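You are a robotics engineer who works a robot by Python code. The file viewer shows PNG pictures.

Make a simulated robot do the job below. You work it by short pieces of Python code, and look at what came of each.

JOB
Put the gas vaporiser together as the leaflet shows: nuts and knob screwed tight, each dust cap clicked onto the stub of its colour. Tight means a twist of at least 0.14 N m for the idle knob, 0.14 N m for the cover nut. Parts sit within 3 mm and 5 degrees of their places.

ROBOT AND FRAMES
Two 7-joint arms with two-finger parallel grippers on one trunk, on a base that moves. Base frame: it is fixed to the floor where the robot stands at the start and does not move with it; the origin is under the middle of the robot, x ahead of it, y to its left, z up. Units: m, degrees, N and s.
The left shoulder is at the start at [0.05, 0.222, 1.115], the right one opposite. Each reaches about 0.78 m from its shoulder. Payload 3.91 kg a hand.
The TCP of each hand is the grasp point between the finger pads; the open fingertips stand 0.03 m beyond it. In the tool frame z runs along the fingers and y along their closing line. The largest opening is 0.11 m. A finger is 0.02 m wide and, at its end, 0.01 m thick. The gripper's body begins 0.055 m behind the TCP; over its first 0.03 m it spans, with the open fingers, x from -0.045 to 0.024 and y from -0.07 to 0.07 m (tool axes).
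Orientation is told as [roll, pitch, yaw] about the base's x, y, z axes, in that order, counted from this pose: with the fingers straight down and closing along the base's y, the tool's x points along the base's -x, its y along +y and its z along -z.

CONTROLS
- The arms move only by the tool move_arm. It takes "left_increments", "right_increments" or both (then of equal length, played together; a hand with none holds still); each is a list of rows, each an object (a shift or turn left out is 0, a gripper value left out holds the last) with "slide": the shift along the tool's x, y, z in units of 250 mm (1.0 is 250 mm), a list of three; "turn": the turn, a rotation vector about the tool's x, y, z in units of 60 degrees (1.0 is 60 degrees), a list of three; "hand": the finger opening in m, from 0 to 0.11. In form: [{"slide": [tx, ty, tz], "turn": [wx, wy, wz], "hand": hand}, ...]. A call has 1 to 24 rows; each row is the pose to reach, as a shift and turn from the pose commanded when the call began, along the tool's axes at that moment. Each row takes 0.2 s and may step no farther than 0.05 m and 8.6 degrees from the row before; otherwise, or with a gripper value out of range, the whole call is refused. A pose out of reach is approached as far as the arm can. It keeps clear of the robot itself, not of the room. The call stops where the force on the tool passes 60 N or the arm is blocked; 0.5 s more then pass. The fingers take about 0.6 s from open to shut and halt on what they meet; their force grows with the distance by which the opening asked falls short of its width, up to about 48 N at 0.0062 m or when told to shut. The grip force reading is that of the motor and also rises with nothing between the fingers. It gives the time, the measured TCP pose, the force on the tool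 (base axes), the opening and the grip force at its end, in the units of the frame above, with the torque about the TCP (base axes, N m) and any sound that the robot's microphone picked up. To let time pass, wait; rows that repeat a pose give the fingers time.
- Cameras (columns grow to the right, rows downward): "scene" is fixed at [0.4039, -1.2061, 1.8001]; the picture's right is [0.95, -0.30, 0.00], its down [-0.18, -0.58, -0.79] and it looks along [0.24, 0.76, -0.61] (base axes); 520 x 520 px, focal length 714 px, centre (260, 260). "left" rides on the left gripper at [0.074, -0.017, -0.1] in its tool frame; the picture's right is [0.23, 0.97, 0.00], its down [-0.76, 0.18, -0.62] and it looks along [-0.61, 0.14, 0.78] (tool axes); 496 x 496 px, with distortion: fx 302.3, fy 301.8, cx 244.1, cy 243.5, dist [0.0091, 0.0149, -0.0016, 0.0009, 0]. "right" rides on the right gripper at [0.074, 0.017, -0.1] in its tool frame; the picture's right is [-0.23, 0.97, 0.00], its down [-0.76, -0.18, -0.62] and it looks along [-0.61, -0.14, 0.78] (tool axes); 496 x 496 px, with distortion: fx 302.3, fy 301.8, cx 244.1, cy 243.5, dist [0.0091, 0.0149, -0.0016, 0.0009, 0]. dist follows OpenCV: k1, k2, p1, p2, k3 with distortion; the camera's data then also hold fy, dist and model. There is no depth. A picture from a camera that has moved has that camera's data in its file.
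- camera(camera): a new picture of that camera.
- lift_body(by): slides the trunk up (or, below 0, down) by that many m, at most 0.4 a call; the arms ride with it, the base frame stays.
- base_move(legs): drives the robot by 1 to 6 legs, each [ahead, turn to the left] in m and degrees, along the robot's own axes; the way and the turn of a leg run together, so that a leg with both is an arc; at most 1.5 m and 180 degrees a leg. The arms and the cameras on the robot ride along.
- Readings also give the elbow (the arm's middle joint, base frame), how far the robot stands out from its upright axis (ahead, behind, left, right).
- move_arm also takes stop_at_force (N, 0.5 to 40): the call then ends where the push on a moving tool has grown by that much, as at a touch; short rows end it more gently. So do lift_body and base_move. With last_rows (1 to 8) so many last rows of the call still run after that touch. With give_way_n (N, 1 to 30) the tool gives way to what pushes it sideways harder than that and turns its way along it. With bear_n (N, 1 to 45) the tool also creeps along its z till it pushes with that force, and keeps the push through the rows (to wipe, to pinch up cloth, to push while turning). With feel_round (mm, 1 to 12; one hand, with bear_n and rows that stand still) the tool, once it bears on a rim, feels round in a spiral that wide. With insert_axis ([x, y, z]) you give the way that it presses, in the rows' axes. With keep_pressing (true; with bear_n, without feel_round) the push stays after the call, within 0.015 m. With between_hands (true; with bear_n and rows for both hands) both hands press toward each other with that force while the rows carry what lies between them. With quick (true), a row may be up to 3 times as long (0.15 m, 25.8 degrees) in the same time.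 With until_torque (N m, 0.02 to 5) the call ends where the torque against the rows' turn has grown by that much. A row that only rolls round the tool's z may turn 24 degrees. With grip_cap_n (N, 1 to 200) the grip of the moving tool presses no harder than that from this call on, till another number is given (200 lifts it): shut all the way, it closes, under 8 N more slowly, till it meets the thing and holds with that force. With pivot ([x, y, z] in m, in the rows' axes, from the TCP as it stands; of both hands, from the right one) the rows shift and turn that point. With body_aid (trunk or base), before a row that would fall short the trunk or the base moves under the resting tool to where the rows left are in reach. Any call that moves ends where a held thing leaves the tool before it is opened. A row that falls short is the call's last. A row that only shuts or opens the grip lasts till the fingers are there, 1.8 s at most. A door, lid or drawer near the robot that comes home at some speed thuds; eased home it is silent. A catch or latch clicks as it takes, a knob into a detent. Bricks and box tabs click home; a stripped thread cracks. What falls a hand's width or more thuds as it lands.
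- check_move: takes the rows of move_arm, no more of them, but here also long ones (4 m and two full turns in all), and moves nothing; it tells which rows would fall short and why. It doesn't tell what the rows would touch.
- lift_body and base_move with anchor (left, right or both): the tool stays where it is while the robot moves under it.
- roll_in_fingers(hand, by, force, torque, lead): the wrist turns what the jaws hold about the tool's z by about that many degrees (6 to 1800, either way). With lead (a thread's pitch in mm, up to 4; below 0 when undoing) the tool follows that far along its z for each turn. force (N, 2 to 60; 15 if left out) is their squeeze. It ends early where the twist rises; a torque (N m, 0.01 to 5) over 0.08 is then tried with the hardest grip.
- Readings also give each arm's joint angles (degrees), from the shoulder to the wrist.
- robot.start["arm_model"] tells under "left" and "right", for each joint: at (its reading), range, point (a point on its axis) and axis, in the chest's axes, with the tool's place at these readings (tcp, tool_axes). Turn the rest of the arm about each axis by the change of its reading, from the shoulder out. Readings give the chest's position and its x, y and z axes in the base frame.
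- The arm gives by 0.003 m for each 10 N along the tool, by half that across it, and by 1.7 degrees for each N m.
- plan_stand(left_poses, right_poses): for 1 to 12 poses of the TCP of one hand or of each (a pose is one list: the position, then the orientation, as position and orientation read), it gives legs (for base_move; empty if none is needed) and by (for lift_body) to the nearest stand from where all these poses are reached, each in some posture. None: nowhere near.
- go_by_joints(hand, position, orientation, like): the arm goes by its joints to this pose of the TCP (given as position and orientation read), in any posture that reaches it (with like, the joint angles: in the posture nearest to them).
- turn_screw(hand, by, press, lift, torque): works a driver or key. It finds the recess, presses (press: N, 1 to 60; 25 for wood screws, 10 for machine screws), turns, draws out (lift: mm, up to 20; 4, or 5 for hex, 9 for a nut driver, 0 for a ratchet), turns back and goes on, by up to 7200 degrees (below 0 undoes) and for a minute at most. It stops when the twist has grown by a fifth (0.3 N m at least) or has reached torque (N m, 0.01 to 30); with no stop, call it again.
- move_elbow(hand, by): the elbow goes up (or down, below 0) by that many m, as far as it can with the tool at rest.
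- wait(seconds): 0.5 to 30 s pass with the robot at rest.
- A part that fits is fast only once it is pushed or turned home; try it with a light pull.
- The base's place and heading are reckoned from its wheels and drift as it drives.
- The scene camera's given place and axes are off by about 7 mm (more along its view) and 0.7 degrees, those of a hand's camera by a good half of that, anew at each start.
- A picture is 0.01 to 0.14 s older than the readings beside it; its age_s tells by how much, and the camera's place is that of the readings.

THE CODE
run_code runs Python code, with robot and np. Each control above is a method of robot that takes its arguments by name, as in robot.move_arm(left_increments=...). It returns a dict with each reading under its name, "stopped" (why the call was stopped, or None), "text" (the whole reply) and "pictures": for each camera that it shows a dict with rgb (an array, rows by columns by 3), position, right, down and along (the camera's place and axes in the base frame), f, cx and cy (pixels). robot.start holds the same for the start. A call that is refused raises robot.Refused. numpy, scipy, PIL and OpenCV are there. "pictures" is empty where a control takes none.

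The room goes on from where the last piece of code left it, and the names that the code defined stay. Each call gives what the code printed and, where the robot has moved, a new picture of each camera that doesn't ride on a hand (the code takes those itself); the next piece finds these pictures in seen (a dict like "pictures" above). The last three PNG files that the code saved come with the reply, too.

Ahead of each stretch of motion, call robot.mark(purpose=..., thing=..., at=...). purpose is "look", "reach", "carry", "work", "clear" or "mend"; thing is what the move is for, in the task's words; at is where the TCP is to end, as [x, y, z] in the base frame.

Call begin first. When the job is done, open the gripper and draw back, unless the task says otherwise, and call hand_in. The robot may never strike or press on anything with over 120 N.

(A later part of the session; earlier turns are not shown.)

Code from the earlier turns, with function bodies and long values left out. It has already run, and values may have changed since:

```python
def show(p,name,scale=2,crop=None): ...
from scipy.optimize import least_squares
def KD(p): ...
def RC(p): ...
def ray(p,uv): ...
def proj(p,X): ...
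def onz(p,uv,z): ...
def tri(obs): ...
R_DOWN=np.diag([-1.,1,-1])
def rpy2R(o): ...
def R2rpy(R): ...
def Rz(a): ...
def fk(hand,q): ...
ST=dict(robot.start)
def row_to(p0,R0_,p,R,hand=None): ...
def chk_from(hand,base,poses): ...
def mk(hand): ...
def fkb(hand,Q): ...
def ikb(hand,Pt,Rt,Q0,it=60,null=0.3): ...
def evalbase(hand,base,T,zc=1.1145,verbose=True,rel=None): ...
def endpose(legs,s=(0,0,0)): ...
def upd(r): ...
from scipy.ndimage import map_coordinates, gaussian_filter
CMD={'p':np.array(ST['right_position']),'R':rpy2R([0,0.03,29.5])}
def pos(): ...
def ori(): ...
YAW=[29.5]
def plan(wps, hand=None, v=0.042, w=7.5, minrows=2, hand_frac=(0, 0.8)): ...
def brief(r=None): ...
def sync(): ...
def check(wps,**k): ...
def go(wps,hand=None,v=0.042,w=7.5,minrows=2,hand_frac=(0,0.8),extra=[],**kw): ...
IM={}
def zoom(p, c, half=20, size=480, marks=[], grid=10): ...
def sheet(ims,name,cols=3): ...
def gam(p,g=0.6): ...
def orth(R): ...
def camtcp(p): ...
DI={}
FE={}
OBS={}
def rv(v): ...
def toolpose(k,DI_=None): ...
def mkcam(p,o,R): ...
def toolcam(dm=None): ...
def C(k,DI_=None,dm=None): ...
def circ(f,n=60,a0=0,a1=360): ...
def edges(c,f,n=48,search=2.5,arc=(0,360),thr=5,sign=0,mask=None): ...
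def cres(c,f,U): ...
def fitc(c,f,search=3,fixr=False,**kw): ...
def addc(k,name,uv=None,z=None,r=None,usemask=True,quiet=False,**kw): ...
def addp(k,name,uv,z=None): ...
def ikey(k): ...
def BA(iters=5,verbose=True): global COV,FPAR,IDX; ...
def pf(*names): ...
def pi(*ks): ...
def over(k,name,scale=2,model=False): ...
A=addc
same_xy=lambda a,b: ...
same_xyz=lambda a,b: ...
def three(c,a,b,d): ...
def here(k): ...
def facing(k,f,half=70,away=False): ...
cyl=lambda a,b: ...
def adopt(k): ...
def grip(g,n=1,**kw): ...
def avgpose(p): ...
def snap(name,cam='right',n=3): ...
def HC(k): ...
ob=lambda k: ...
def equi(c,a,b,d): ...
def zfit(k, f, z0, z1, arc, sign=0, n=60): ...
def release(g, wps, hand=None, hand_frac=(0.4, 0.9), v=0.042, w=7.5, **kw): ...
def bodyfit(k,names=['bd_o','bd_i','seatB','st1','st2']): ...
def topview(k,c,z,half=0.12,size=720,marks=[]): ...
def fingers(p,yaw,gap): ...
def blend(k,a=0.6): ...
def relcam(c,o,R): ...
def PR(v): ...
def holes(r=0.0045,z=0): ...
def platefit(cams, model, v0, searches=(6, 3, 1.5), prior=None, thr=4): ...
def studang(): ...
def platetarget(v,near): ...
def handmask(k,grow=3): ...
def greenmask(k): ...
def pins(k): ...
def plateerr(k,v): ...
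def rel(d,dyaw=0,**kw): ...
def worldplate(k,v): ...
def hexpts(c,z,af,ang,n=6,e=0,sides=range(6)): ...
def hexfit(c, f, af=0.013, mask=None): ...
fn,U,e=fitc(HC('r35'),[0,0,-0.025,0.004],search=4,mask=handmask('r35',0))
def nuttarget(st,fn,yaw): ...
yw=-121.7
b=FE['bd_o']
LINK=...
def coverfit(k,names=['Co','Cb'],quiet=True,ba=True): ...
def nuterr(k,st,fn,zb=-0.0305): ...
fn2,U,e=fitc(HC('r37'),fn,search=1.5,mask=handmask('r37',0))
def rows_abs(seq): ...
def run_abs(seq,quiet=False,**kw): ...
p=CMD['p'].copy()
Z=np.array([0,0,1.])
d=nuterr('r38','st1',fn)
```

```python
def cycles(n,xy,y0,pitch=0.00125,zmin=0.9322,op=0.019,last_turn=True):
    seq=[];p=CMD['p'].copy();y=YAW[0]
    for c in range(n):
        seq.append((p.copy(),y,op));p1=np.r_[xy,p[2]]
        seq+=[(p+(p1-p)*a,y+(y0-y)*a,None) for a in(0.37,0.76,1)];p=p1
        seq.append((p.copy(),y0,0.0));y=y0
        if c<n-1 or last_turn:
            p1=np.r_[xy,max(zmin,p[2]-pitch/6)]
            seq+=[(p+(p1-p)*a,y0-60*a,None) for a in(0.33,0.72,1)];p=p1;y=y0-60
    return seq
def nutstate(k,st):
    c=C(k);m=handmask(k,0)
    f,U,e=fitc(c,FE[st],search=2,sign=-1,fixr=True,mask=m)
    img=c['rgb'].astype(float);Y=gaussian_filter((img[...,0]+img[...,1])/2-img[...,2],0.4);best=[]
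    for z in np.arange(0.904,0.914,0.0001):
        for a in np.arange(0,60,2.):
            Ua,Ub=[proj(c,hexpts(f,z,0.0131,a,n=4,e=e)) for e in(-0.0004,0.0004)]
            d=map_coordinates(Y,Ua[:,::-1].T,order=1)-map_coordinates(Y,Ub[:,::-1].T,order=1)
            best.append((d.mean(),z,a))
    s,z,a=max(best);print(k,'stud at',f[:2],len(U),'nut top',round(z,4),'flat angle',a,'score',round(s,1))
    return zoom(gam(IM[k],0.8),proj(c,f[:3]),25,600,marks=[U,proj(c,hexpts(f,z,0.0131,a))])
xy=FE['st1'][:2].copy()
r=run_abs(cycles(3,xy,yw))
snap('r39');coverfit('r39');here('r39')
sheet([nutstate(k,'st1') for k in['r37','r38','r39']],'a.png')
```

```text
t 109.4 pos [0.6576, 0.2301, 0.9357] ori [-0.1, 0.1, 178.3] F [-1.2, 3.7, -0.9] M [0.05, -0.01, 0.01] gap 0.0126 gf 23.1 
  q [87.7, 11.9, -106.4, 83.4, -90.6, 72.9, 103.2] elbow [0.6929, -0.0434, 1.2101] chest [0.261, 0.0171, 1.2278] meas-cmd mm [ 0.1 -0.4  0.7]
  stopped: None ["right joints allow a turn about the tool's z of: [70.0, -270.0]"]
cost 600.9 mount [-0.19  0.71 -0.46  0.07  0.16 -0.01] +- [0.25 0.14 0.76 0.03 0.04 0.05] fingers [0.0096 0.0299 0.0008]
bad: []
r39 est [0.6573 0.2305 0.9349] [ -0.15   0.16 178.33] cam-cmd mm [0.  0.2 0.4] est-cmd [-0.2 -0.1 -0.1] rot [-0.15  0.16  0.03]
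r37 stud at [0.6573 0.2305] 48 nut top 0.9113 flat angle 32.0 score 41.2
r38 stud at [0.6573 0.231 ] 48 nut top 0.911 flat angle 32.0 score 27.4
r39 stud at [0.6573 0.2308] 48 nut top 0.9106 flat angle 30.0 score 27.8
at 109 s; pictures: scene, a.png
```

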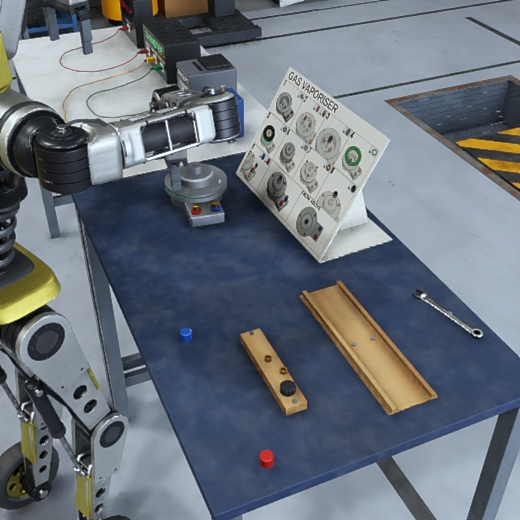

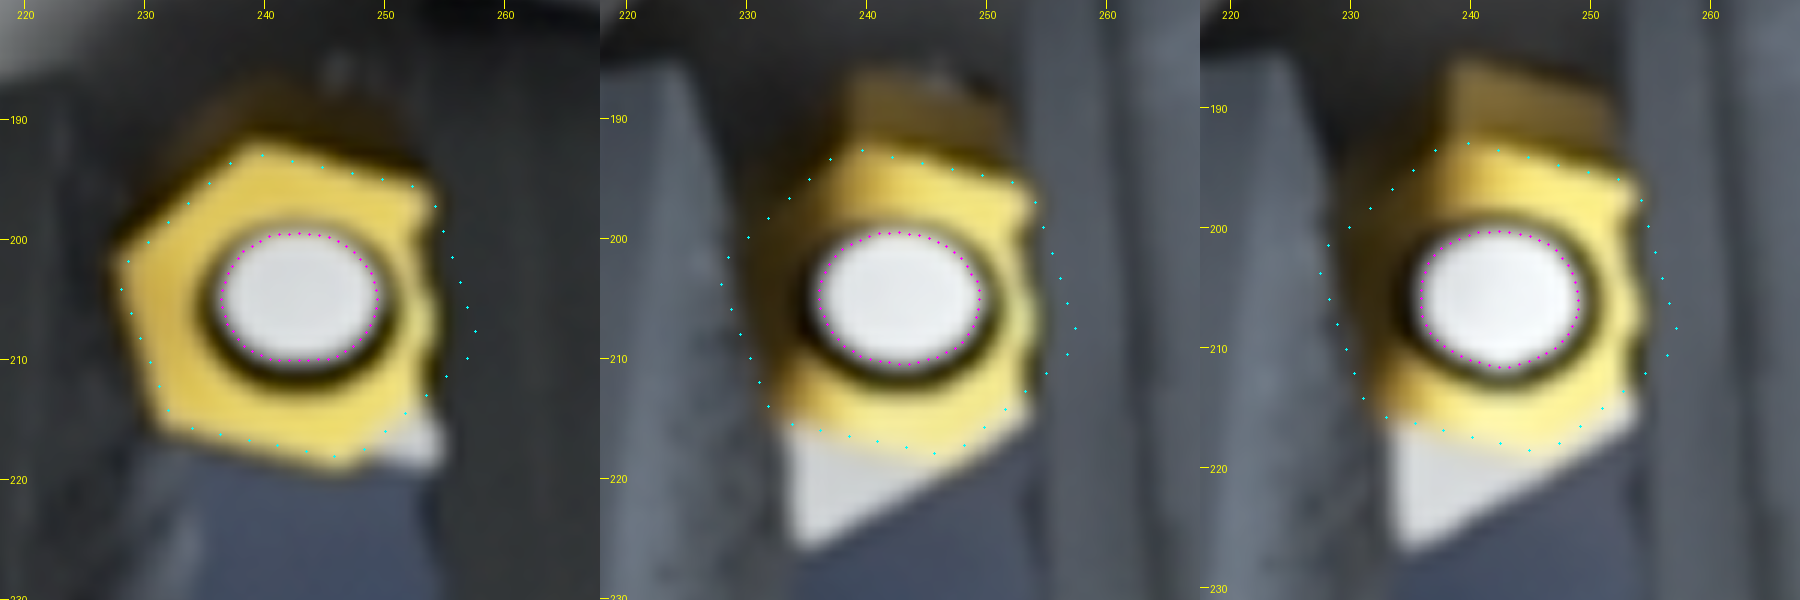

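```python
ims=[]
for i in range(2):
    r=run_abs(cycles(3,xy,yw),quiet=True)
    k='n1_%d'%i;snap(k);coverfit(k);here(k);ims.append(nutstate(k,'st1'))
    if r['stopped'] or abs(ST['right_moment'][2])>0.1: break
sheet(ims,'a.png');brief()
```

```text
t 117.4 [0.6582, 0.2312, 0.934] 178.3 F [-0.6, 0.6, 0.3] M [0.0, 0.01, 0.01] gap 0.0126 22.9  
cost 608.7 mount [-0.19  0.74 -0.48  0.07  0.16 -0.01] +- [0.24 0.14 0.76 0.03 0.04 0.05] fingers [0.0096 0.0299 0.0008]
bad: []
n1_0 est [0.6575 0.2306 0.9341] [ -0.11   0.06 178.26] cam-cmd mm [ 0.5  0.5 -0.8] est-cmd [-0.   0.1 -0.3] rot [-0.11  0.06 -0.04]
n1_0 stud at [0.6576 0.2308] 48 nut top 0.9102 flat angle 32.0 score 27.3
t 125.5 [0.6585, 0.231, 0.9336] 178.3 F [0.2, 2.3, 0.5] M [0.02, 0.01, 0.02] gap 0.0126 22.9  
cost 614.5 mount [-0.14  0.76 -0.55  0.07  0.16 -0.01] +- [0.23 0.14 0.75 0.03 0.04 0.05] fingers [0.0096 0.0299 0.0008]
bad: []
n1_1 est [0.6578 0.2306 0.9336] [ -0.24   0.08 178.26] cam-cmd mm [-0.6  1.  -0.3] est-cmd [ 0.3  0.1 -0.1] rot [-0.24  0.08 -0.04]
n1_1 stud at [0.6578 0.2309] 48 nut top 0.9099 flat angle 32.0 score 27.4
t 125.5 pos [0.6585, 0.231, 0.9336] ori [-0.2, 0.0, 178.3] F [0.2, 2.3, 0.5] M [0.02, 0.01, 0.02] gap 0.0126 gf 22.9 
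  q [88.2, 12.0, -106.2, 83.6, -90.2, 73.0, 103.1] elbow [0.6929, -0.0436, 1.2043] chest [0.261, 0.0177, 1.2217] meas-cmd mm [ 1.   0.5 -0.1]
at 125 s; pictures: scene, a.png
```

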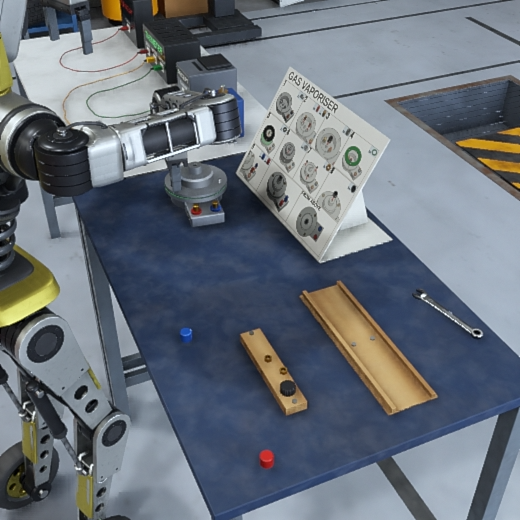

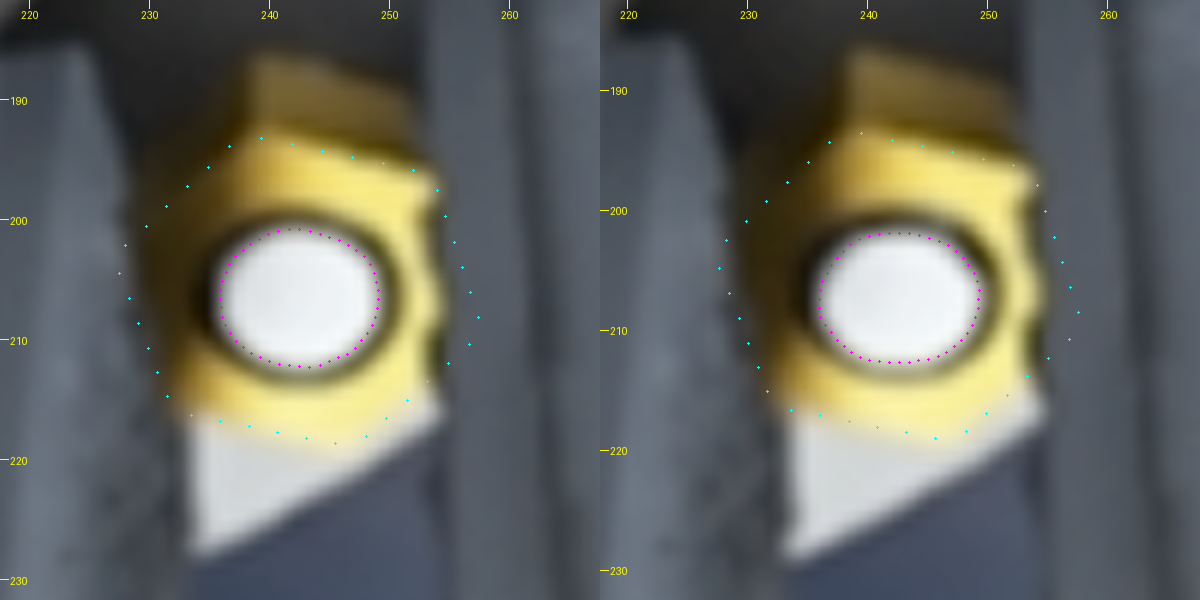

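```python
def strokes(n,xy,y0,pitch=0.001,zmin=0.9325,tq=0.12,prof=(0.3,0.68,1)):
    # wind back open, then n clockwise strokes under a torque stop
    if abs(YAW[0]-y0)>1:
        p=CMD['p'].copy();y=YAW[0];p1=np.r_[xy,p[2]]
        r=run_abs([(p,y,0.019)]+[(p+(p1-p)*a,y+(y0-y)*a,None) for a in(0.37,0.76,1)]+[(p1,y0,0.0)],quiet=True)
        if r['stopped']: return r
    seq=[];p=CMD['p'].copy()
    for c in range(n):
        if c: seq+=[(p,y0-60,0.019)]+[(p,y0-60+60*a,None) for a in(0.37,0.76,1)]+[(p,y0,0.0)]
        p1=np.r_[xy,max(zmin,p[2]-pitch/6)]
        seq+=[(p+(p1-p)*a,y0-60*a,None) for a in prof];p=p1
    return run_abs(seq,quiet=True,until_torque=tq)
def quickpose(k,st=None):
    # place of one picture against the fixed model
    c=C(k);m=handmask(k);E=[]
    for n in['Co','Cb']:
        f,U,e=fitc(c,FE[n],search=4,n=120 if n=='Co' else 48,thr=2,sign=-1 if n=='Co' else 0,mask=m)
        if len(U)>=8:E.append((n,U))
    DI[k]=np.zeros(6)
    def res(v):
        DI[k][:]=v;c=C(k);return np.concatenate([cres(c,FE[n],U)/(0.3*max(1,len(U)/10)**.5) for n,U in E]+[v/np.r_[[0.0006]*3,[0.001]*3]])
    s=least_squares(res,np.zeros(6),x_scale=1e-3);DI[k][:]=s.x;print(k,'shift mm',np.round(s.x[:3]*1000,1),'cost',round(2*s.cost,1));return here(k)
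ims=[];NS=10
for i in range(2,5):
    r=strokes(3,xy,yw);NS+=3
    k='n1_%d'%i;snap(k);quickpose(k);ims.append(nutstate(k,'st1'))
    if r['stopped'] or abs(ST['right_moment'][2])>0.1: break
sheet(ims,'a.png');brief();print(NS)
```

```text
t 127.6 [0.658, 0.2296, 0.9344] -121.4 F [-0.7, 0.4, 0.1] M [-0.01, 0.0, 0.03] gap 0.0126 24.6  
t 133.9 [0.6582, 0.2299, 0.9339] 178.5 F [-0.6, 0.4, -0.3] M [0.01, 0.01, -0.02] gap 0.0126 23.3  
n1_2 shift mm [ 0.  -0.  -0.2] cost 3.8
n1_2 est [0.6578 0.2306 0.9331] [ -0.2    0.04 178.43] cam-cmd mm [-0.1  0.7 -0.4] est-cmd [ 0.3  0.  -0.1] rot [-0.2   0.04  0.13]
n1_2 stud at [0.658  0.2307] 48 nut top 0.9093 flat angle 32.0 score 28.2
t 136.1 [0.658, 0.2322, 0.9342] -121.6 F [-1.2, 0.2, -0.5] M [-0.03, -0.03, 0.01] gap 0.0126 24.0  
t 142.6 [0.6576, 0.2318, 0.9341] 178.5 F [0.1, -0.3, -1.0] M [0.07, 0.0, -0.02] gap 0.0126 22.5  
n1_3 shift mm [ 0.1 -0.1 -0.3] cost 3.1
n1_3 est [0.6578 0.2306 0.9332] [  0.05  -0.02 178.49] cam-cmd mm [ 0.3 -0.9  0.2] est-cmd [0.3 0.1 0.5] rot [ 0.05 -0.02  0.19]
n1_3 stud at [0.6579 0.2307] 48 nut top 0.9085 flat angle 32.0 score 27.4
t 144.5 [0.6578, 0.2318, 0.9338] -121.6 F [0.2, 0.0, -0.4] M [-0.03, -0.03, -0.01] gap 0.0124 17.1  
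t 150.7 [0.6576, 0.2318, 0.9339] 178.3 F [0.1, 0.7, -0.6] M [0.05, -0.05, -0.02] gap 0.0122 23.0  
n1_4 shift mm [ 0.2 -0.7 -0.1] cost 5.1
n1_4 est [0.6578 0.2306 0.933 ] [ -0.15   0.08 178.31] cam-cmd mm [ 0.1  0.3 -0.2] est-cmd [0.3 0.1 0.5] rot [-0.15  0.08  0.01]
n1_4 stud at [0.6578 0.2308] 48 nut top 0.9078 flat angle 30.0 score 28.4
t 150.7 pos [0.6576, 0.2318, 0.9339] ori [-0.1, 0.1, 178.3] F [0.1, 0.7, -0.6] M [0.05, -0.05, -0.02] gap 0.0122 gf 23.0 
  q [88.0, 11.8, -106.5, 83.3, -90.2, 72.9, 102.9] elbow [0.6899, -0.0399, 1.2046] chest [0.2612, 0.0168, 1.224] meas-cmd mm [0.1 1.3 1.4]
19
at 151 s; pictures: scene, a.png
```

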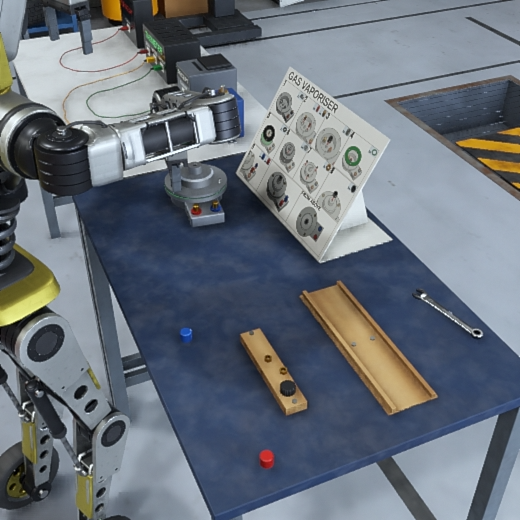

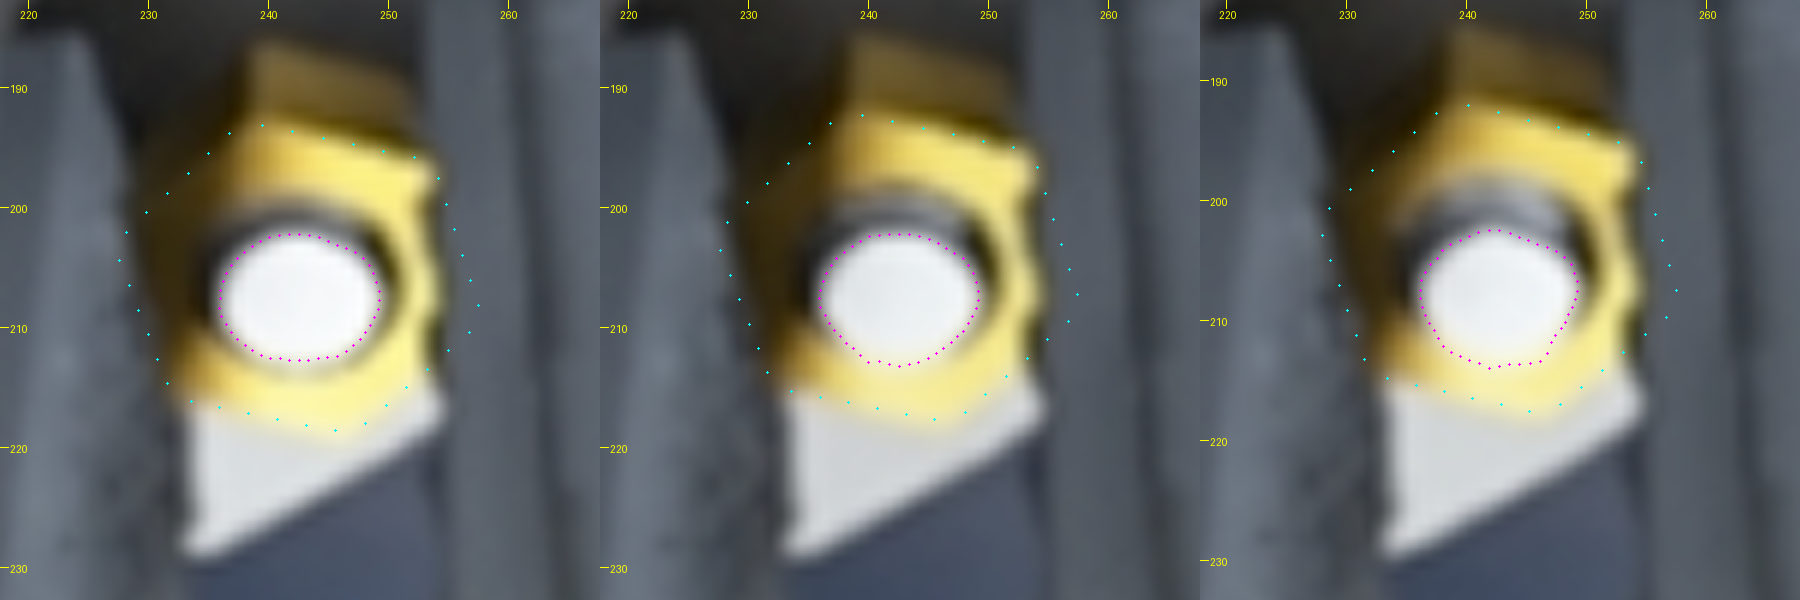

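```python
for i in range(8):
    r=strokes(1,xy,yw,pitch=0.00125,zmin=0.9316,tq=0.15,prof=(0.2,0.4,0.6,0.8,1));NS+=1
    if r['stopped'] or abs(ST['right_moment'][2])>0.09: break
k='n1_5';snap(k);quickpose(k);sheet([nutstate(k,'st1')],'a.png');brief(r);print(NS)
```

```text
t 152.9 [0.6584, 0.2296, 0.9337] -121.6 F [-0.3, -0.2, -0.2] M [0.05, -0.03, 0.0] gap 0.0123 23.0  
t 154.3 [0.6582, 0.2298, 0.9335] 178.5 F [-2.4, 0.7, -0.6] M [0.02, 0.0, 0.02] gap 0.0122 22.1  
t 156.4 [0.6584, 0.2297, 0.9333] -121.7 F [0.2, 1.2, 1.0] M [0.01, -0.03, -0.01] gap 0.0122 25.4  
t 157.8 [0.6579, 0.2312, 0.9325] 178.5 F [-0.7, 0.5, 0.0] M [0.02, 0.03, 0.02] gap 0.0122 25.4  
t 160.3 [0.658, 0.2311, 0.9324] -121.5 F [-0.2, -0.2, 0.4] M [0.0, -0.01, 0.0] gap 0.0122 25.5  
t 161.7 [0.658, 0.2313, 0.9322] 178.2 F [-0.2, 0.3, 0.8] M [-0.02, 0.0, 0.04] gap 0.0122 25.0  
t 164.0 [0.658, 0.2312, 0.932] -121.7 F [1.0, -1.0, 0.3] M [0.08, -0.01, -0.04] gap 0.0122 25.0  
t 165.3 [0.6588, 0.2315, 0.9322] 178.4 F [0.0, -0.3, -1.3] M [-0.01, -0.02, -0.02] gap 0.0122 24.9  
t 167.2 [0.6588, 0.2313, 0.9323] -121.3 F [-1.5, 0.1, 0.1] M [-0.02, 0.0, -0.02] gap 0.0123 17.6  
t 168.6 [0.6587, 0.2315, 0.9322] 178.6 F [-2.8, 0.5, 0.1] M [0.04, 0.07, 0.09] gap 0.0122 26.5  
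t 170.9 [0.6589, 0.2314, 0.9322] -121.6 F [-1.6, 0.3, -0.5] M [0.02, -0.08, -0.04] gap 0.0122 25.3  
t 171.8 [0.6592, 0.2317, 0.9321] -131.2 F [0.1, 0.8, -0.1] M [0.01, -0.01, -0.09] gap 0.0122 24.7 stopped in row 3 (right hand): the torque grew by the amount asked; the commanded pose is now the measured one 
n1_5 shift mm [-0.6 -0.2 -0. ] cost 9.3
n1_5 est [0.6582 0.2312 0.9315] [  -0.06    0.02 -131.22] cam-cmd mm [ 0.8  0.5 -0.6] est-cmd [ 0.7  0.6 -0.1] rot [-0.06  0.02 -0.02]
n1_5 stud at [0.6578 0.2309] 48 nut top 0.9068 flat angle 20.0 score 34.5
t 171.8 pos [0.6592, 0.2317, 0.9321] ori [-0.1, 0.0, -131.2] F [0.1, 0.8, -0.1] M [0.01, -0.01, -0.09] gap 0.0122 gf 24.7 
  q [87.7, 11.7, -106.7, 82.9, -90.1, 72.6, 52.2] elbow [0.6898, -0.0452, 1.2086] chest [0.26, 0.0176, 1.2259] meas-cmd mm [1.7 1.2 0.5]
  stopped: stopped in row 3 (right hand): the torque grew by the amount asked; the commanded pose is now the measured one ["right joints allow a turn about the tool's z of: [120.0, -220.0]", 'stopped in row 3 (right hand): the torque grew by the amount asked; the commanded pose is now the measured one']
25
at 172 s; pictures: scene, a.png
```

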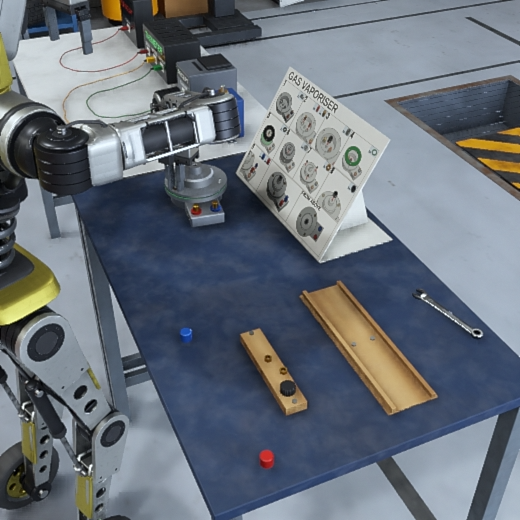

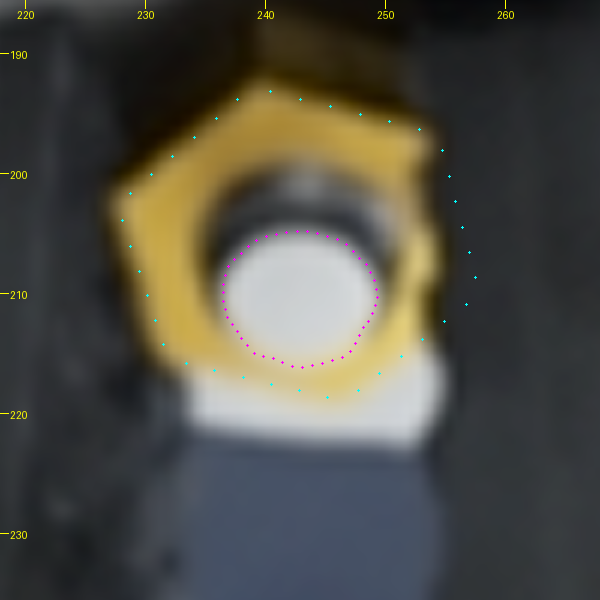

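```python
CMD['p']=toolpose('n1_5')[0].copy();p=CMD['p'].copy()
for i in range(6):
    y=YAW[0]
    r=run_abs(([(p,y,0.0)] if i==0 else [])+[(p,y-1,None),(p,y-2,None)],quiet=True,grip_cap_n=45,until_torque=0.3)
    if r['stopped'] or abs(ST['right_moment'][2])>0.22: break
k='n1_6';snap(k);quickpose(k);sheet([nutstate(k,'st1')],'a.png')
```

```text
t 172.7 [0.6591, 0.2316, 0.9321] -132.5 F [1.0, 2.7, 0.1] M [-0.01, -0.01, 0.12] gap 0.0121 48.3  
t 173.2 [0.6591, 0.2315, 0.9321] -134.2 F [0.6, -0.1, 1.9] M [-0.01, 0.04, 0.19] gap 0.0121 48.0  
t 173.9 [0.6591, 0.2315, 0.9321] -136.4 F [0.4, 0.0, -0.6] M [0.04, 0.07, 0.22] gap 0.0121 48.0  
t 174.5 [0.6591, 0.2315, 0.9321] -138.4 F [0.8, 0.8, 0.5] M [0.02, 0.01, 0.24] gap 0.0121 47.9  
n1_6 shift mm [-0.2 -0.2 -0.3] cost 6.8
n1_6 est [0.6581 0.231  0.9315] [  -0.03    0.16 -138.47] cam-cmd mm [-0.7 -0.3  0. ] est-cmd [-0.1 -0.2  0. ] rot [-0.03  0.16  0.73]
n1_6 stud at [0.6578 0.2309] 48 nut top 0.9069 flat angle 12.0 score 27.1
at 174 s; pictures: scene, a.png
```

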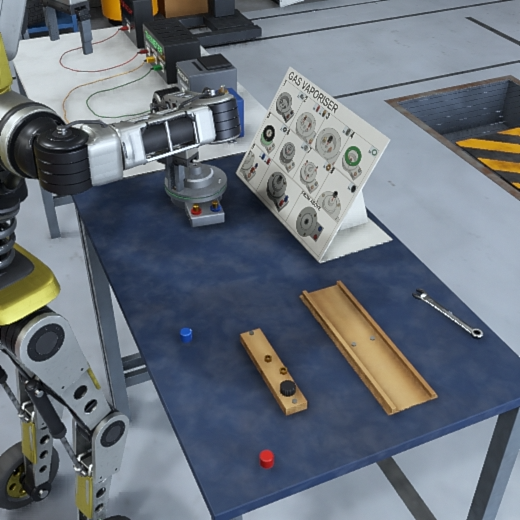

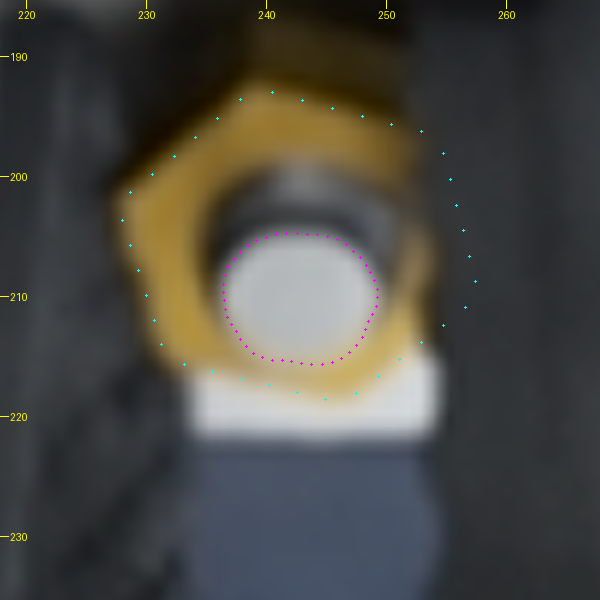

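```python
p=CMD['p'].copy();y=YAW[0];n_=FE['nut2'];CMD['R']=rpy2R([0,0.05,y+0.2]);YAW[0]=y+0.2
wp=[[p[0],p[1],0.957,y],[0.665,0.16,0.975,-135],[0.70,-0.10,0.96,-121],[0.698,-0.315,0.935,-111.5],[n_[0],n_[1],0.917,-110.5]]
check(wp)
robot.mark(purpose='reach',thing='cover nut',at=[n_[0],n_[1],0.897])
r=release(0.019,wp,hand=0.024,hand_frac=(0.3,0.9))
snap('r40')
for n in['nut2','nut3']:A('r40',n,search=3)
A('r40','blue',search=3)
BA(3);pf('nut2','nut3');here('r40');print(hexfit(C('r40'),FE['nut2']));show(IM['r40'],'right.png')
```

```text
17 every row is in reach
t 178.9 pos [0.696, -0.3409, 0.9181] ori [-0.1, 0.2, -110.4] F [-0.2, 0.1, 0.0] M [0.02, 0.01, -0.02] gap 0.0239 gf 0.0 
  q [94.6, 117.0, -115.8, 112.3, -100.5, 70.9, -42.4] elbow [0.4468, -0.45, 1.209] chest [0.26, 0.0176, 1.2258] meas-cmd mm [-0.3  0.6  1.1]
  stopped: None ["right joints allow a turn about the tool's z of: [220.0, -130.0]"]
r40 nut2 [ 0.6963 -0.341   0.8728  0.004 ] 48 0.08
r40 nut3 [ 0.7123 -0.3786  0.8721  0.0041] 0 9
r40 blue [ 0.5721 -0.2222  0.8668  0.011 ] 0 9
cost 616.1 mount [-0.14  0.76 -0.55  0.07  0.16 -0.  ] +- [0.23 0.14 0.75 0.03 0.04 0.05] fingers [0.0096 0.0299 0.0008]
bad: []
nut2     [ 0.6962 -0.3414  0.8727  0.0041] +- [0.28 0.3  0.87 0.04]
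nut3     [ 0.7123 -0.3786  0.8721  0.0041] +- [0.29 0.31 0.86 0.04]
r40 est [ 0.6958 -0.3418  0.9183] [  -0.13    0.14 -110.5 ] cam-cmd mm [-0.8 -0.7  1. ] est-cmd [-0.5 -0.4  1.3] rot [-0.13  0.14 -0.  ]
(38.5, 0.0135, 31.3, 24.7)
at 179 s; pictures: scene, right.png
```

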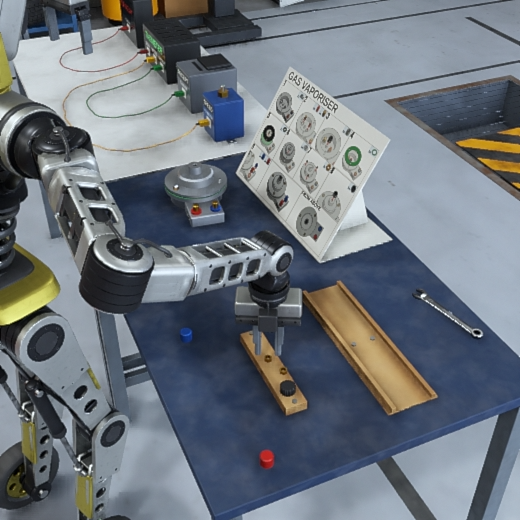

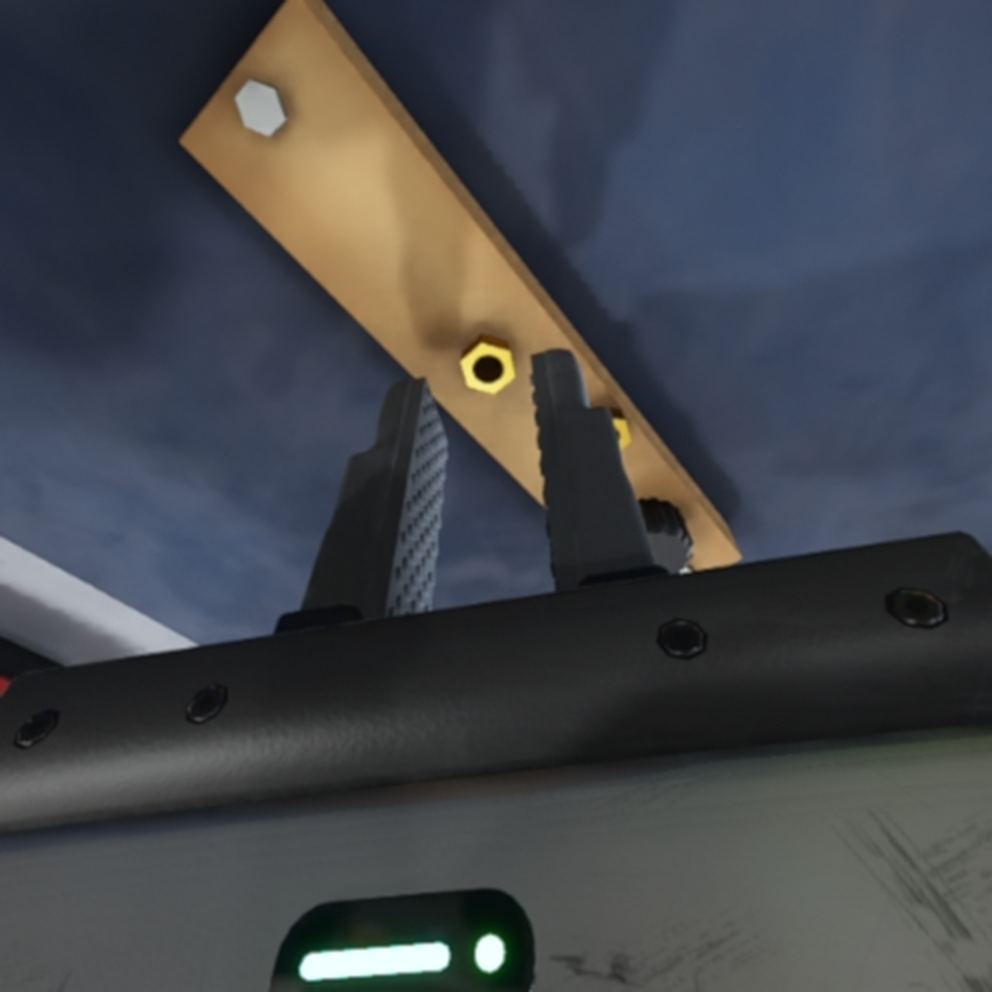

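```python
blend('r40',0.6);n_=FE['nut2']
r=go([[n_[0],n_[1],0.8978,-111]],v=0.015,extra=[None,0.0],grip_cap_n=25)
snap('r41');t,_=here('r41')
fn,U,e=fitc(HC('r41'),[0,0,-0.0252,0.004],search=4,mask=handmask('r41',0));print(fn,len(U),e)
yw=-61.7;T_=nuttarget('st3',fn,yw);p=CMD['p']
wp=[[p[0],p[1]+0.004,0.925,-111],[0.705,-0.22,0.968,-102],[0.715,0.12,0.998,-75],[0.714,0.285,0.998,-63],[T_[0],T_[1],0.975,yw],[T_[0],T_[1],0.947,yw]]
check(wp+[[T_[0],T_[1],0.931,yw],[T_[0],T_[1],0.931,yw-60]])
if 0.011<ST['right_finger_gap']<0.0135 and abs(fn[0])<0.002:
    robot.mark(purpose='carry',thing='cover nut',at=[T_[0],T_[1],0.937])
    r=go(wp,extra=[None])
    snap('r42');coverfit('r42');here('r42');show(IM['r42'],'right.png');d=nuterr('r42','st3',fn)
    sheet([zoom(IM['r42'],(243,196),30,700,marks=[proj(C('r42'),circ([*FE['st3'][:2],z,r_],30)) for z,r_ in[(0.9005,0.004),(0.9103,0.003)]])],'a.png')
```

```text
r40 est [ 0.6958 -0.3418  0.9183] [  -0.13    0.14 -110.5 ] cam-cmd mm [-0.8 -0.7  1. ] est-cmd [-0.5 -0.4  1.3] rot [-0.13  0.14 -0.  ]
t 180.8 pos [0.6971, -0.3421, 0.8988] ori [-0.2, 0.0, -111.1] F [-0.1, -0.5, -0.3] M [0.03, 0.0, -0.01] gap 0.0124 gf 26.1 
  q [95.6, 115.3, -120.4, 110.4, -101.6, 67.4, -41.4] elbow [0.4543, -0.4484, 1.2031] chest [0.26, 0.0175, 1.2255] meas-cmd mm [ 0.9 -0.7  1. ]
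  stopped: None ['left_mean force: [0.03, 0.02, -0.04]', 'right_mean force: [-0.11, 0.08, -0.14]', "right joints allow a turn about the tool's z of: [230.0, -130.0]"]
r41 est [ 0.697  -0.3423  0.8985] [  -0.21    0.03 -111.1 ] cam-cmd mm [ 0.6 -1.   0.5] est-cmd [ 0.7 -0.8  0.7] rot [-0.21  0.03 -0.1 ]
[-0.     -0.0002 -0.0252  0.004 ] 38 0.08088670238558049
28 every row is in reach
t 185.5 pos [0.7125, 0.321, 0.9458] ori [0.0, 0.0, -61.8] F [0.2, 0.6, -0.2] M [0.02, 0.04, 0.01] gap 0.012 gf 25.4 
  q [84.4, -9.2, -101.8, 38.8, -84.9, 78.8, -40.7] elbow [0.6322, 0.0473, 1.1919] chest [0.2613, 0.017, 1.2213] meas-cmd mm [-2.  -1.3 -1.2]
  stopped: None ["right joints allow a turn about the tool's z of: [210.0, -130.0]"]
cost 620.5 mount [-0.17  0.76 -0.52  0.07  0.16 -0.  ] +- [0.23 0.14 0.75 0.03 0.04 0.04] fingers [0.0096 0.0299 0.0008]
bad: []
r42 est [0.7133 0.3201 0.9453] [ -0.01   0.05 -61.82] cam-cmd mm [-1.  -4.2 -1. ] est-cmd [-1.2 -2.2 -1.7] rot [-0.01  0.05 -0.12]
held - target mm [-1.23 -2.14  4.29]
at 185 s; pictures: scene, right.png, a.png
```

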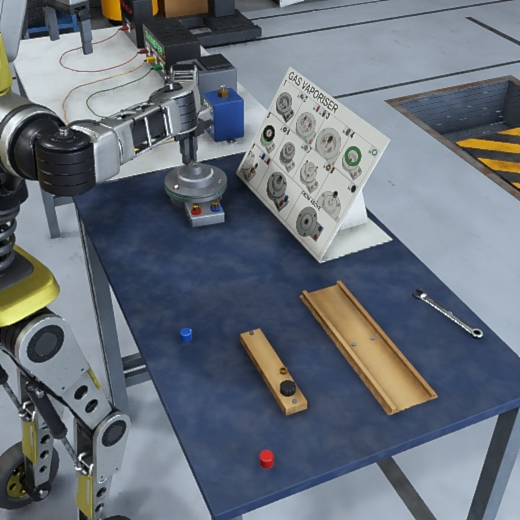

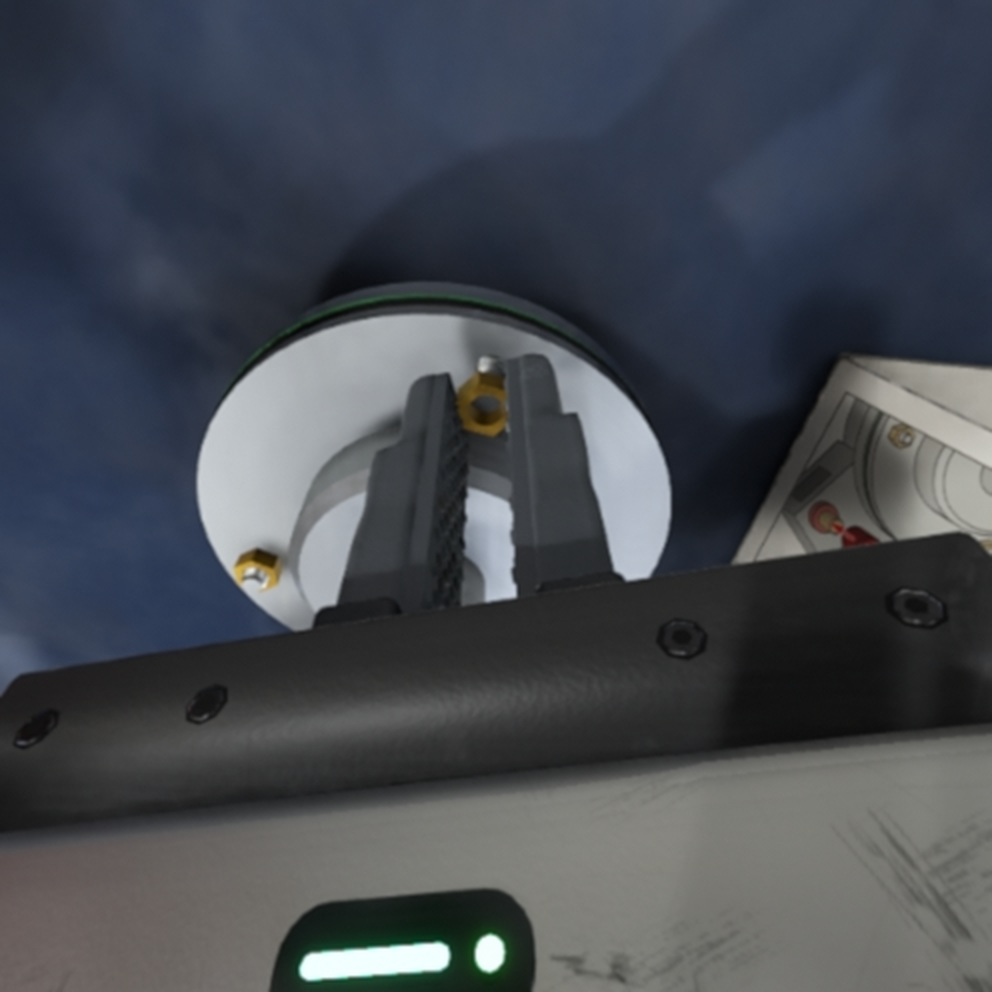

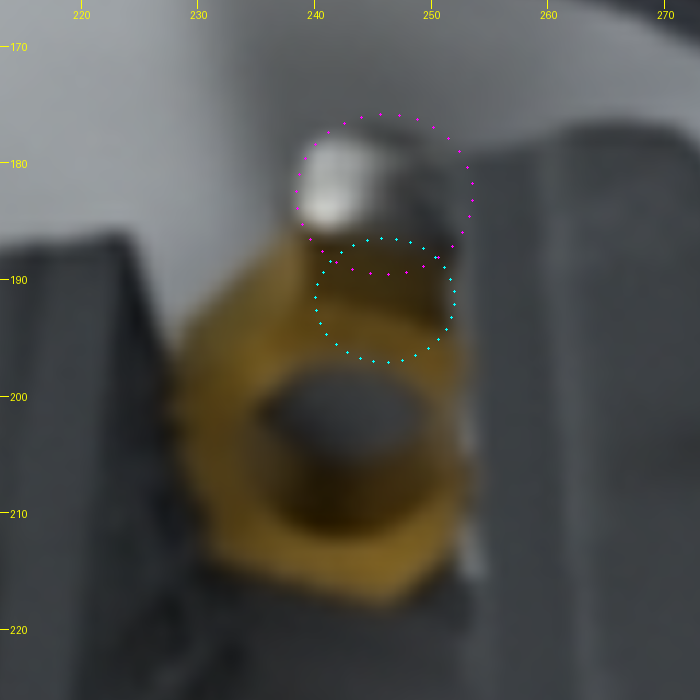

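```python
def seat_nut(st,k0,d):
    CMD['p'][2]=toolpose(k0)[0][2]
    if np.linalg.norm(d[:2])>0.0012:
        r=rel([*(-0.8*d[:2]),-(d[2]-0.0022)],v=0.003)
        k=k0+'b';snap(k);quickpose(k);d=nuterr(k,st,fn)
        if np.linalg.norm(d[:2])>0.0014: return None
    p=CMD['p'].copy();p[:2]-=0.65*d[:2]
    r=go([[p[0],p[1],p[2]-0.0012,yw],[p[0],p[1],0.932,yw]],v=0.0025,stop_at_force=3)
    k=k0+'c';snap(k);quickpose(k);d=nuterr(k,st,fn);sheet([nutstate(k,st)],'a.png');return k
k=seat_nut('st3','r42',d)
```

```text
t 186.2 pos [0.7134, 0.3224, 0.9432] ori [0.0, 0.0, -61.8] F [0.5, 0.2, -0.3] M [-0.01, 0.0, -0.02] gap 0.012 gf 25.8 
  q [84.0, -10.3, -101.8, 36.4, -84.9, 78.9, -41.9] elbow [0.6295, 0.0537, 1.1861] chest [0.2613, 0.0171, 1.2213] meas-cmd mm [-2.1 -1.6  0. ]
  stopped: None ["right joints allow a turn about the tool's z of: [210.0, -130.0]"]
r42b shift mm [ 0.9  0.1 -0.2] cost 4.5
r42b est [0.7144 0.3225 0.9434] [ -0.07   0.01 -61.86] cam-cmd mm [-2.  -1.6  0.6] est-cmd [-1.1 -1.5  0.2] rot [-0.07  0.01 -0.16]
held - target mm [-0.17  0.22  2.39]
t 187.4 pos [0.7146, 0.3235, 0.9429] ori [0.0, 0.0, -61.8] F [-0.6, -0.2, 1.8] M [0.05, -0.01, -0.02] gap 0.012 gf 26.2 
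  q [83.7, -10.7, -101.8, 35.6, -84.9, 78.8, -42.2] elbow [0.6277, 0.0547, 1.1887] chest [0.2612, 0.017, 1.2213] meas-cmd mm [-1.  -0.4 10.9]
  stopped: stopped in row 3 (right hand): the force on the tool changed by as much as was asked; the commanded pose now lies on the row's line, as far along as the tool got ["right joints allow a turn about the tool's z of: [210.0, -130.0]", "stopped in row 3 (right hand): the force on the tool changed by as much as was asked; the commanded pose now lies on the row's line, as far along as the tool got"]
r42c shift mm [ 0.3 -0.2  0.1] cost 1.6
r42c est [0.715  0.3232 0.9419] [ -0.02   0.04 -61.81] cam-cmd mm [ 0.2 -0.2 -2.2] est-cmd [ 0.4 -0.3 -1. ] rot [-0.02  0.04 -0.11]
held - target mm [0.44 0.95 0.9 ]
r42c stud at [0.7143 0.3222] 4 nut top 0.914 flat angle 34.0 score 13.9
at 187 s; pictures: scene, a.png
```

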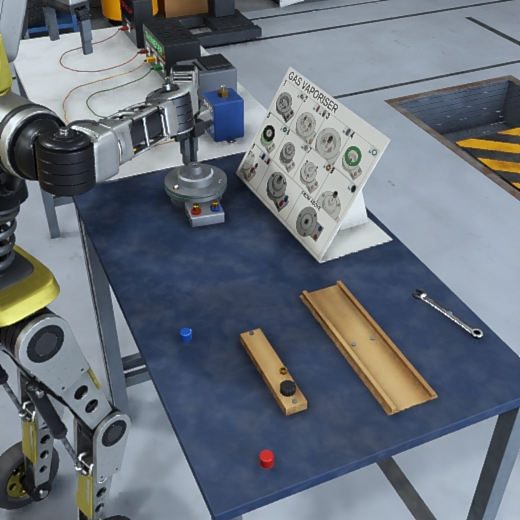

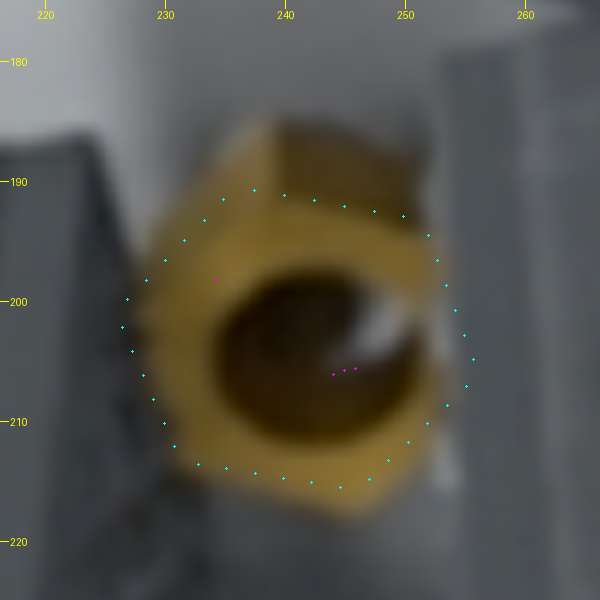

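```python
CMD['p']=toolpose('r42c')[0].copy();p=CMD['p']+[-0.0004,-0.0009,0]
r=go([[p[0],p[1],p[2]+0.0002,yw],[p[0],p[1],0.933,yw]],v=0.0015,stop_at_force=3.5)
k='r42d';snap(k);quickpose(k);d=nuterr(k,'st3',fn);sheet([nutstate(k,'st3')],'a.png')
```

```text
t 189.3 pos [0.7147, 0.3225, 0.9376] ori [0.0, 0.0, -61.8] F [0.1, 0.1, 0.3] M [-0.06, 0.02, 0.01] gap 0.012 gf 26.1 
  q [83.3, -10.4, -102.1, 36.0, -85.1, 78.3, -42.0] elbow [0.6267, 0.0536, 1.1853] chest [0.2612, 0.0171, 1.2213] meas-cmd mm [0.1 0.2 4.6]
  stopped: stopped in row 7 (right hand): the force on the tool changed by as much as was asked; the commanded pose now lies on the row's line, as far along as the tool got ["right joints allow a turn about the tool's z of: [210.0, -130.0]", "stopped in row 7 (right hand): the force on the tool changed by as much as was asked; the commanded pose now lies on the row's line, as far along as the tool got"]
r42d shift mm [-0.3 -0.2 -0.2] cost 3.1
r42d est [0.7144 0.3218 0.9372] [  0.06  -0.03 -61.85] cam-cmd mm [-0.1 -0.9 -0.4] est-cmd [-0.3 -0.7 -0.4] rot [ 0.06 -0.03 -0.15]
held - target mm [-0.11 -0.43 -3.75]
r42d stud at [0.7143 0.3216] 48 nut top 0.9114 flat angle 30.0 score 12.5
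at 189 s; pictures: scene, a.png
```

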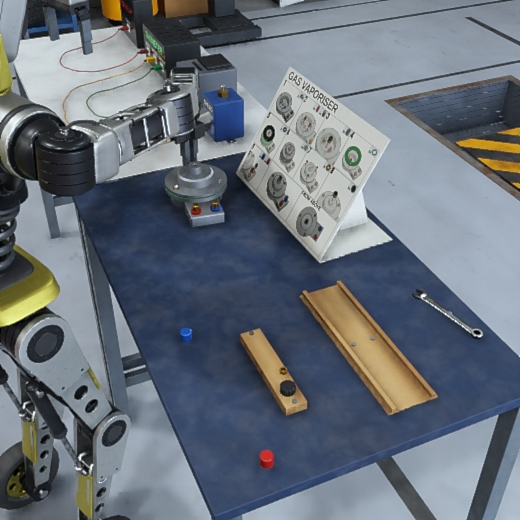

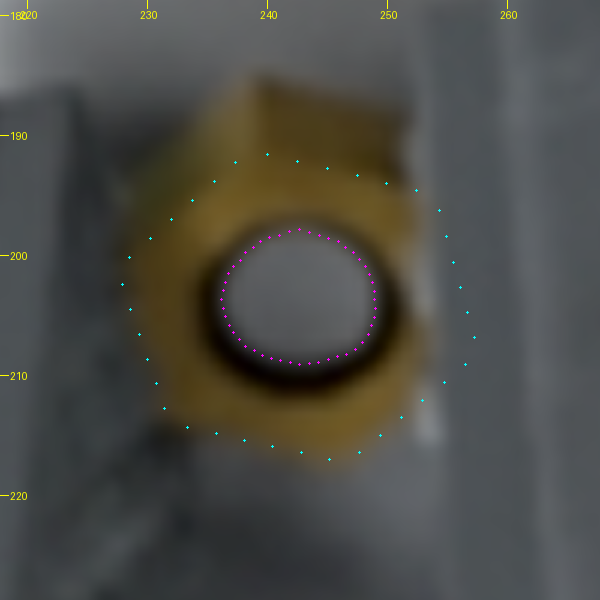

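```python
def start_nut(k):
    CMD['p']=toolpose(k)[0].copy();p=CMD['p'].copy()
    return run_abs([(p-Z*0.0008,yw-5,None)]+[(p-Z*(0.0008+0.00007*i),yw-5-55*i/4,None) for i in(1,2,3,4)],until_torque=0.15,quiet=True)
def rundown(st,tag,calls,i0=0):
    ims=[]
    for i in range(i0,i0+calls):
        r=run_abs(cycles(3,xy,yw),quiet=True)
        k=tag+'_%d'%i;snap(k);quickpose(k);ims.append(nutstate(k,st))
        if r['stopped'] or abs(ST['right_moment'][2])>0.12 or np.linalg.norm(ST['right_wrist_force'])>9 or not 0.011<ST['right_finger_gap']<0.0135: print('break');break
    sheet([im.resize((400,400)) for im in ims],'a.png');brief()
xy=np.array([0.7143,0.3219])
robot.mark(purpose='work',thing='cover nut',at=[*xy,0.932])
r=start_nut('r42d')
if not r['stopped']: rundown('st3','n2',2)
```

```text
t 190.7 [0.7145, 0.3226, 0.9374] -121.4 F [-2.1, -1.8, 1.1] M [-0.01, 0.08, 0.02] gap 0.012 25.5  
t 198.9 [0.7141, 0.3227, 0.9355] -121.7 F [-0.2, 0.3, 0.3] M [0.0, 0.02, 0.0] gap 0.0121 22.9  
n2_0 shift mm [ 0.2 -0.8  0.8] cost 5.0
n2_0 est [0.7145 0.3221 0.9356] [  -0.06   -0.01 -121.73] cam-cmd mm [ 0.2  1.1 -1.4] est-cmd [0.2 0.2 0.1] rot [-0.06 -0.01 -0.03]
n2_0 stud at [0.7141 0.3218] 48 nut top 0.9107 flat angle 30.0 score 41.5
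t 207.2 [0.7147, 0.3221, 0.9347] -121.4 F [-0.4, -3.3, 0.1] M [-0.01, 0.03, -0.01] gap 0.0121 23.2  
n2_1 shift mm [0.1 0.1 0.2] cost 1.5
n2_1 est [0.7144 0.3222 0.9348] [   0.06   -0.21 -121.47] cam-cmd mm [-0.4  0.2 -0.4] est-cmd [ 0.1  0.3 -0.1] rot [ 0.06 -0.21  0.23]
n2_1 stud at [0.7141 0.3219] 48 nut top 0.9102 flat angle 32.0 score 41.0
t 207.2 pos [0.7147, 0.3221, 0.9347] ori [0.0, -0.2, -121.4] F [-0.4, -3.3, 0.1] M [-0.01, 0.03, -0.01] gap 0.0121 gf 23.2 
  q [82.1, -11.2, -99.9, 34.1, -87.4, 79.3, 16.7] elbow [0.6231, 0.0554, 1.1798] chest [0.2612, 0.0167, 1.2213] meas-cmd mm [ 0.4  0.2 -0.2]
at 207 s; pictures: scene, a.png
```

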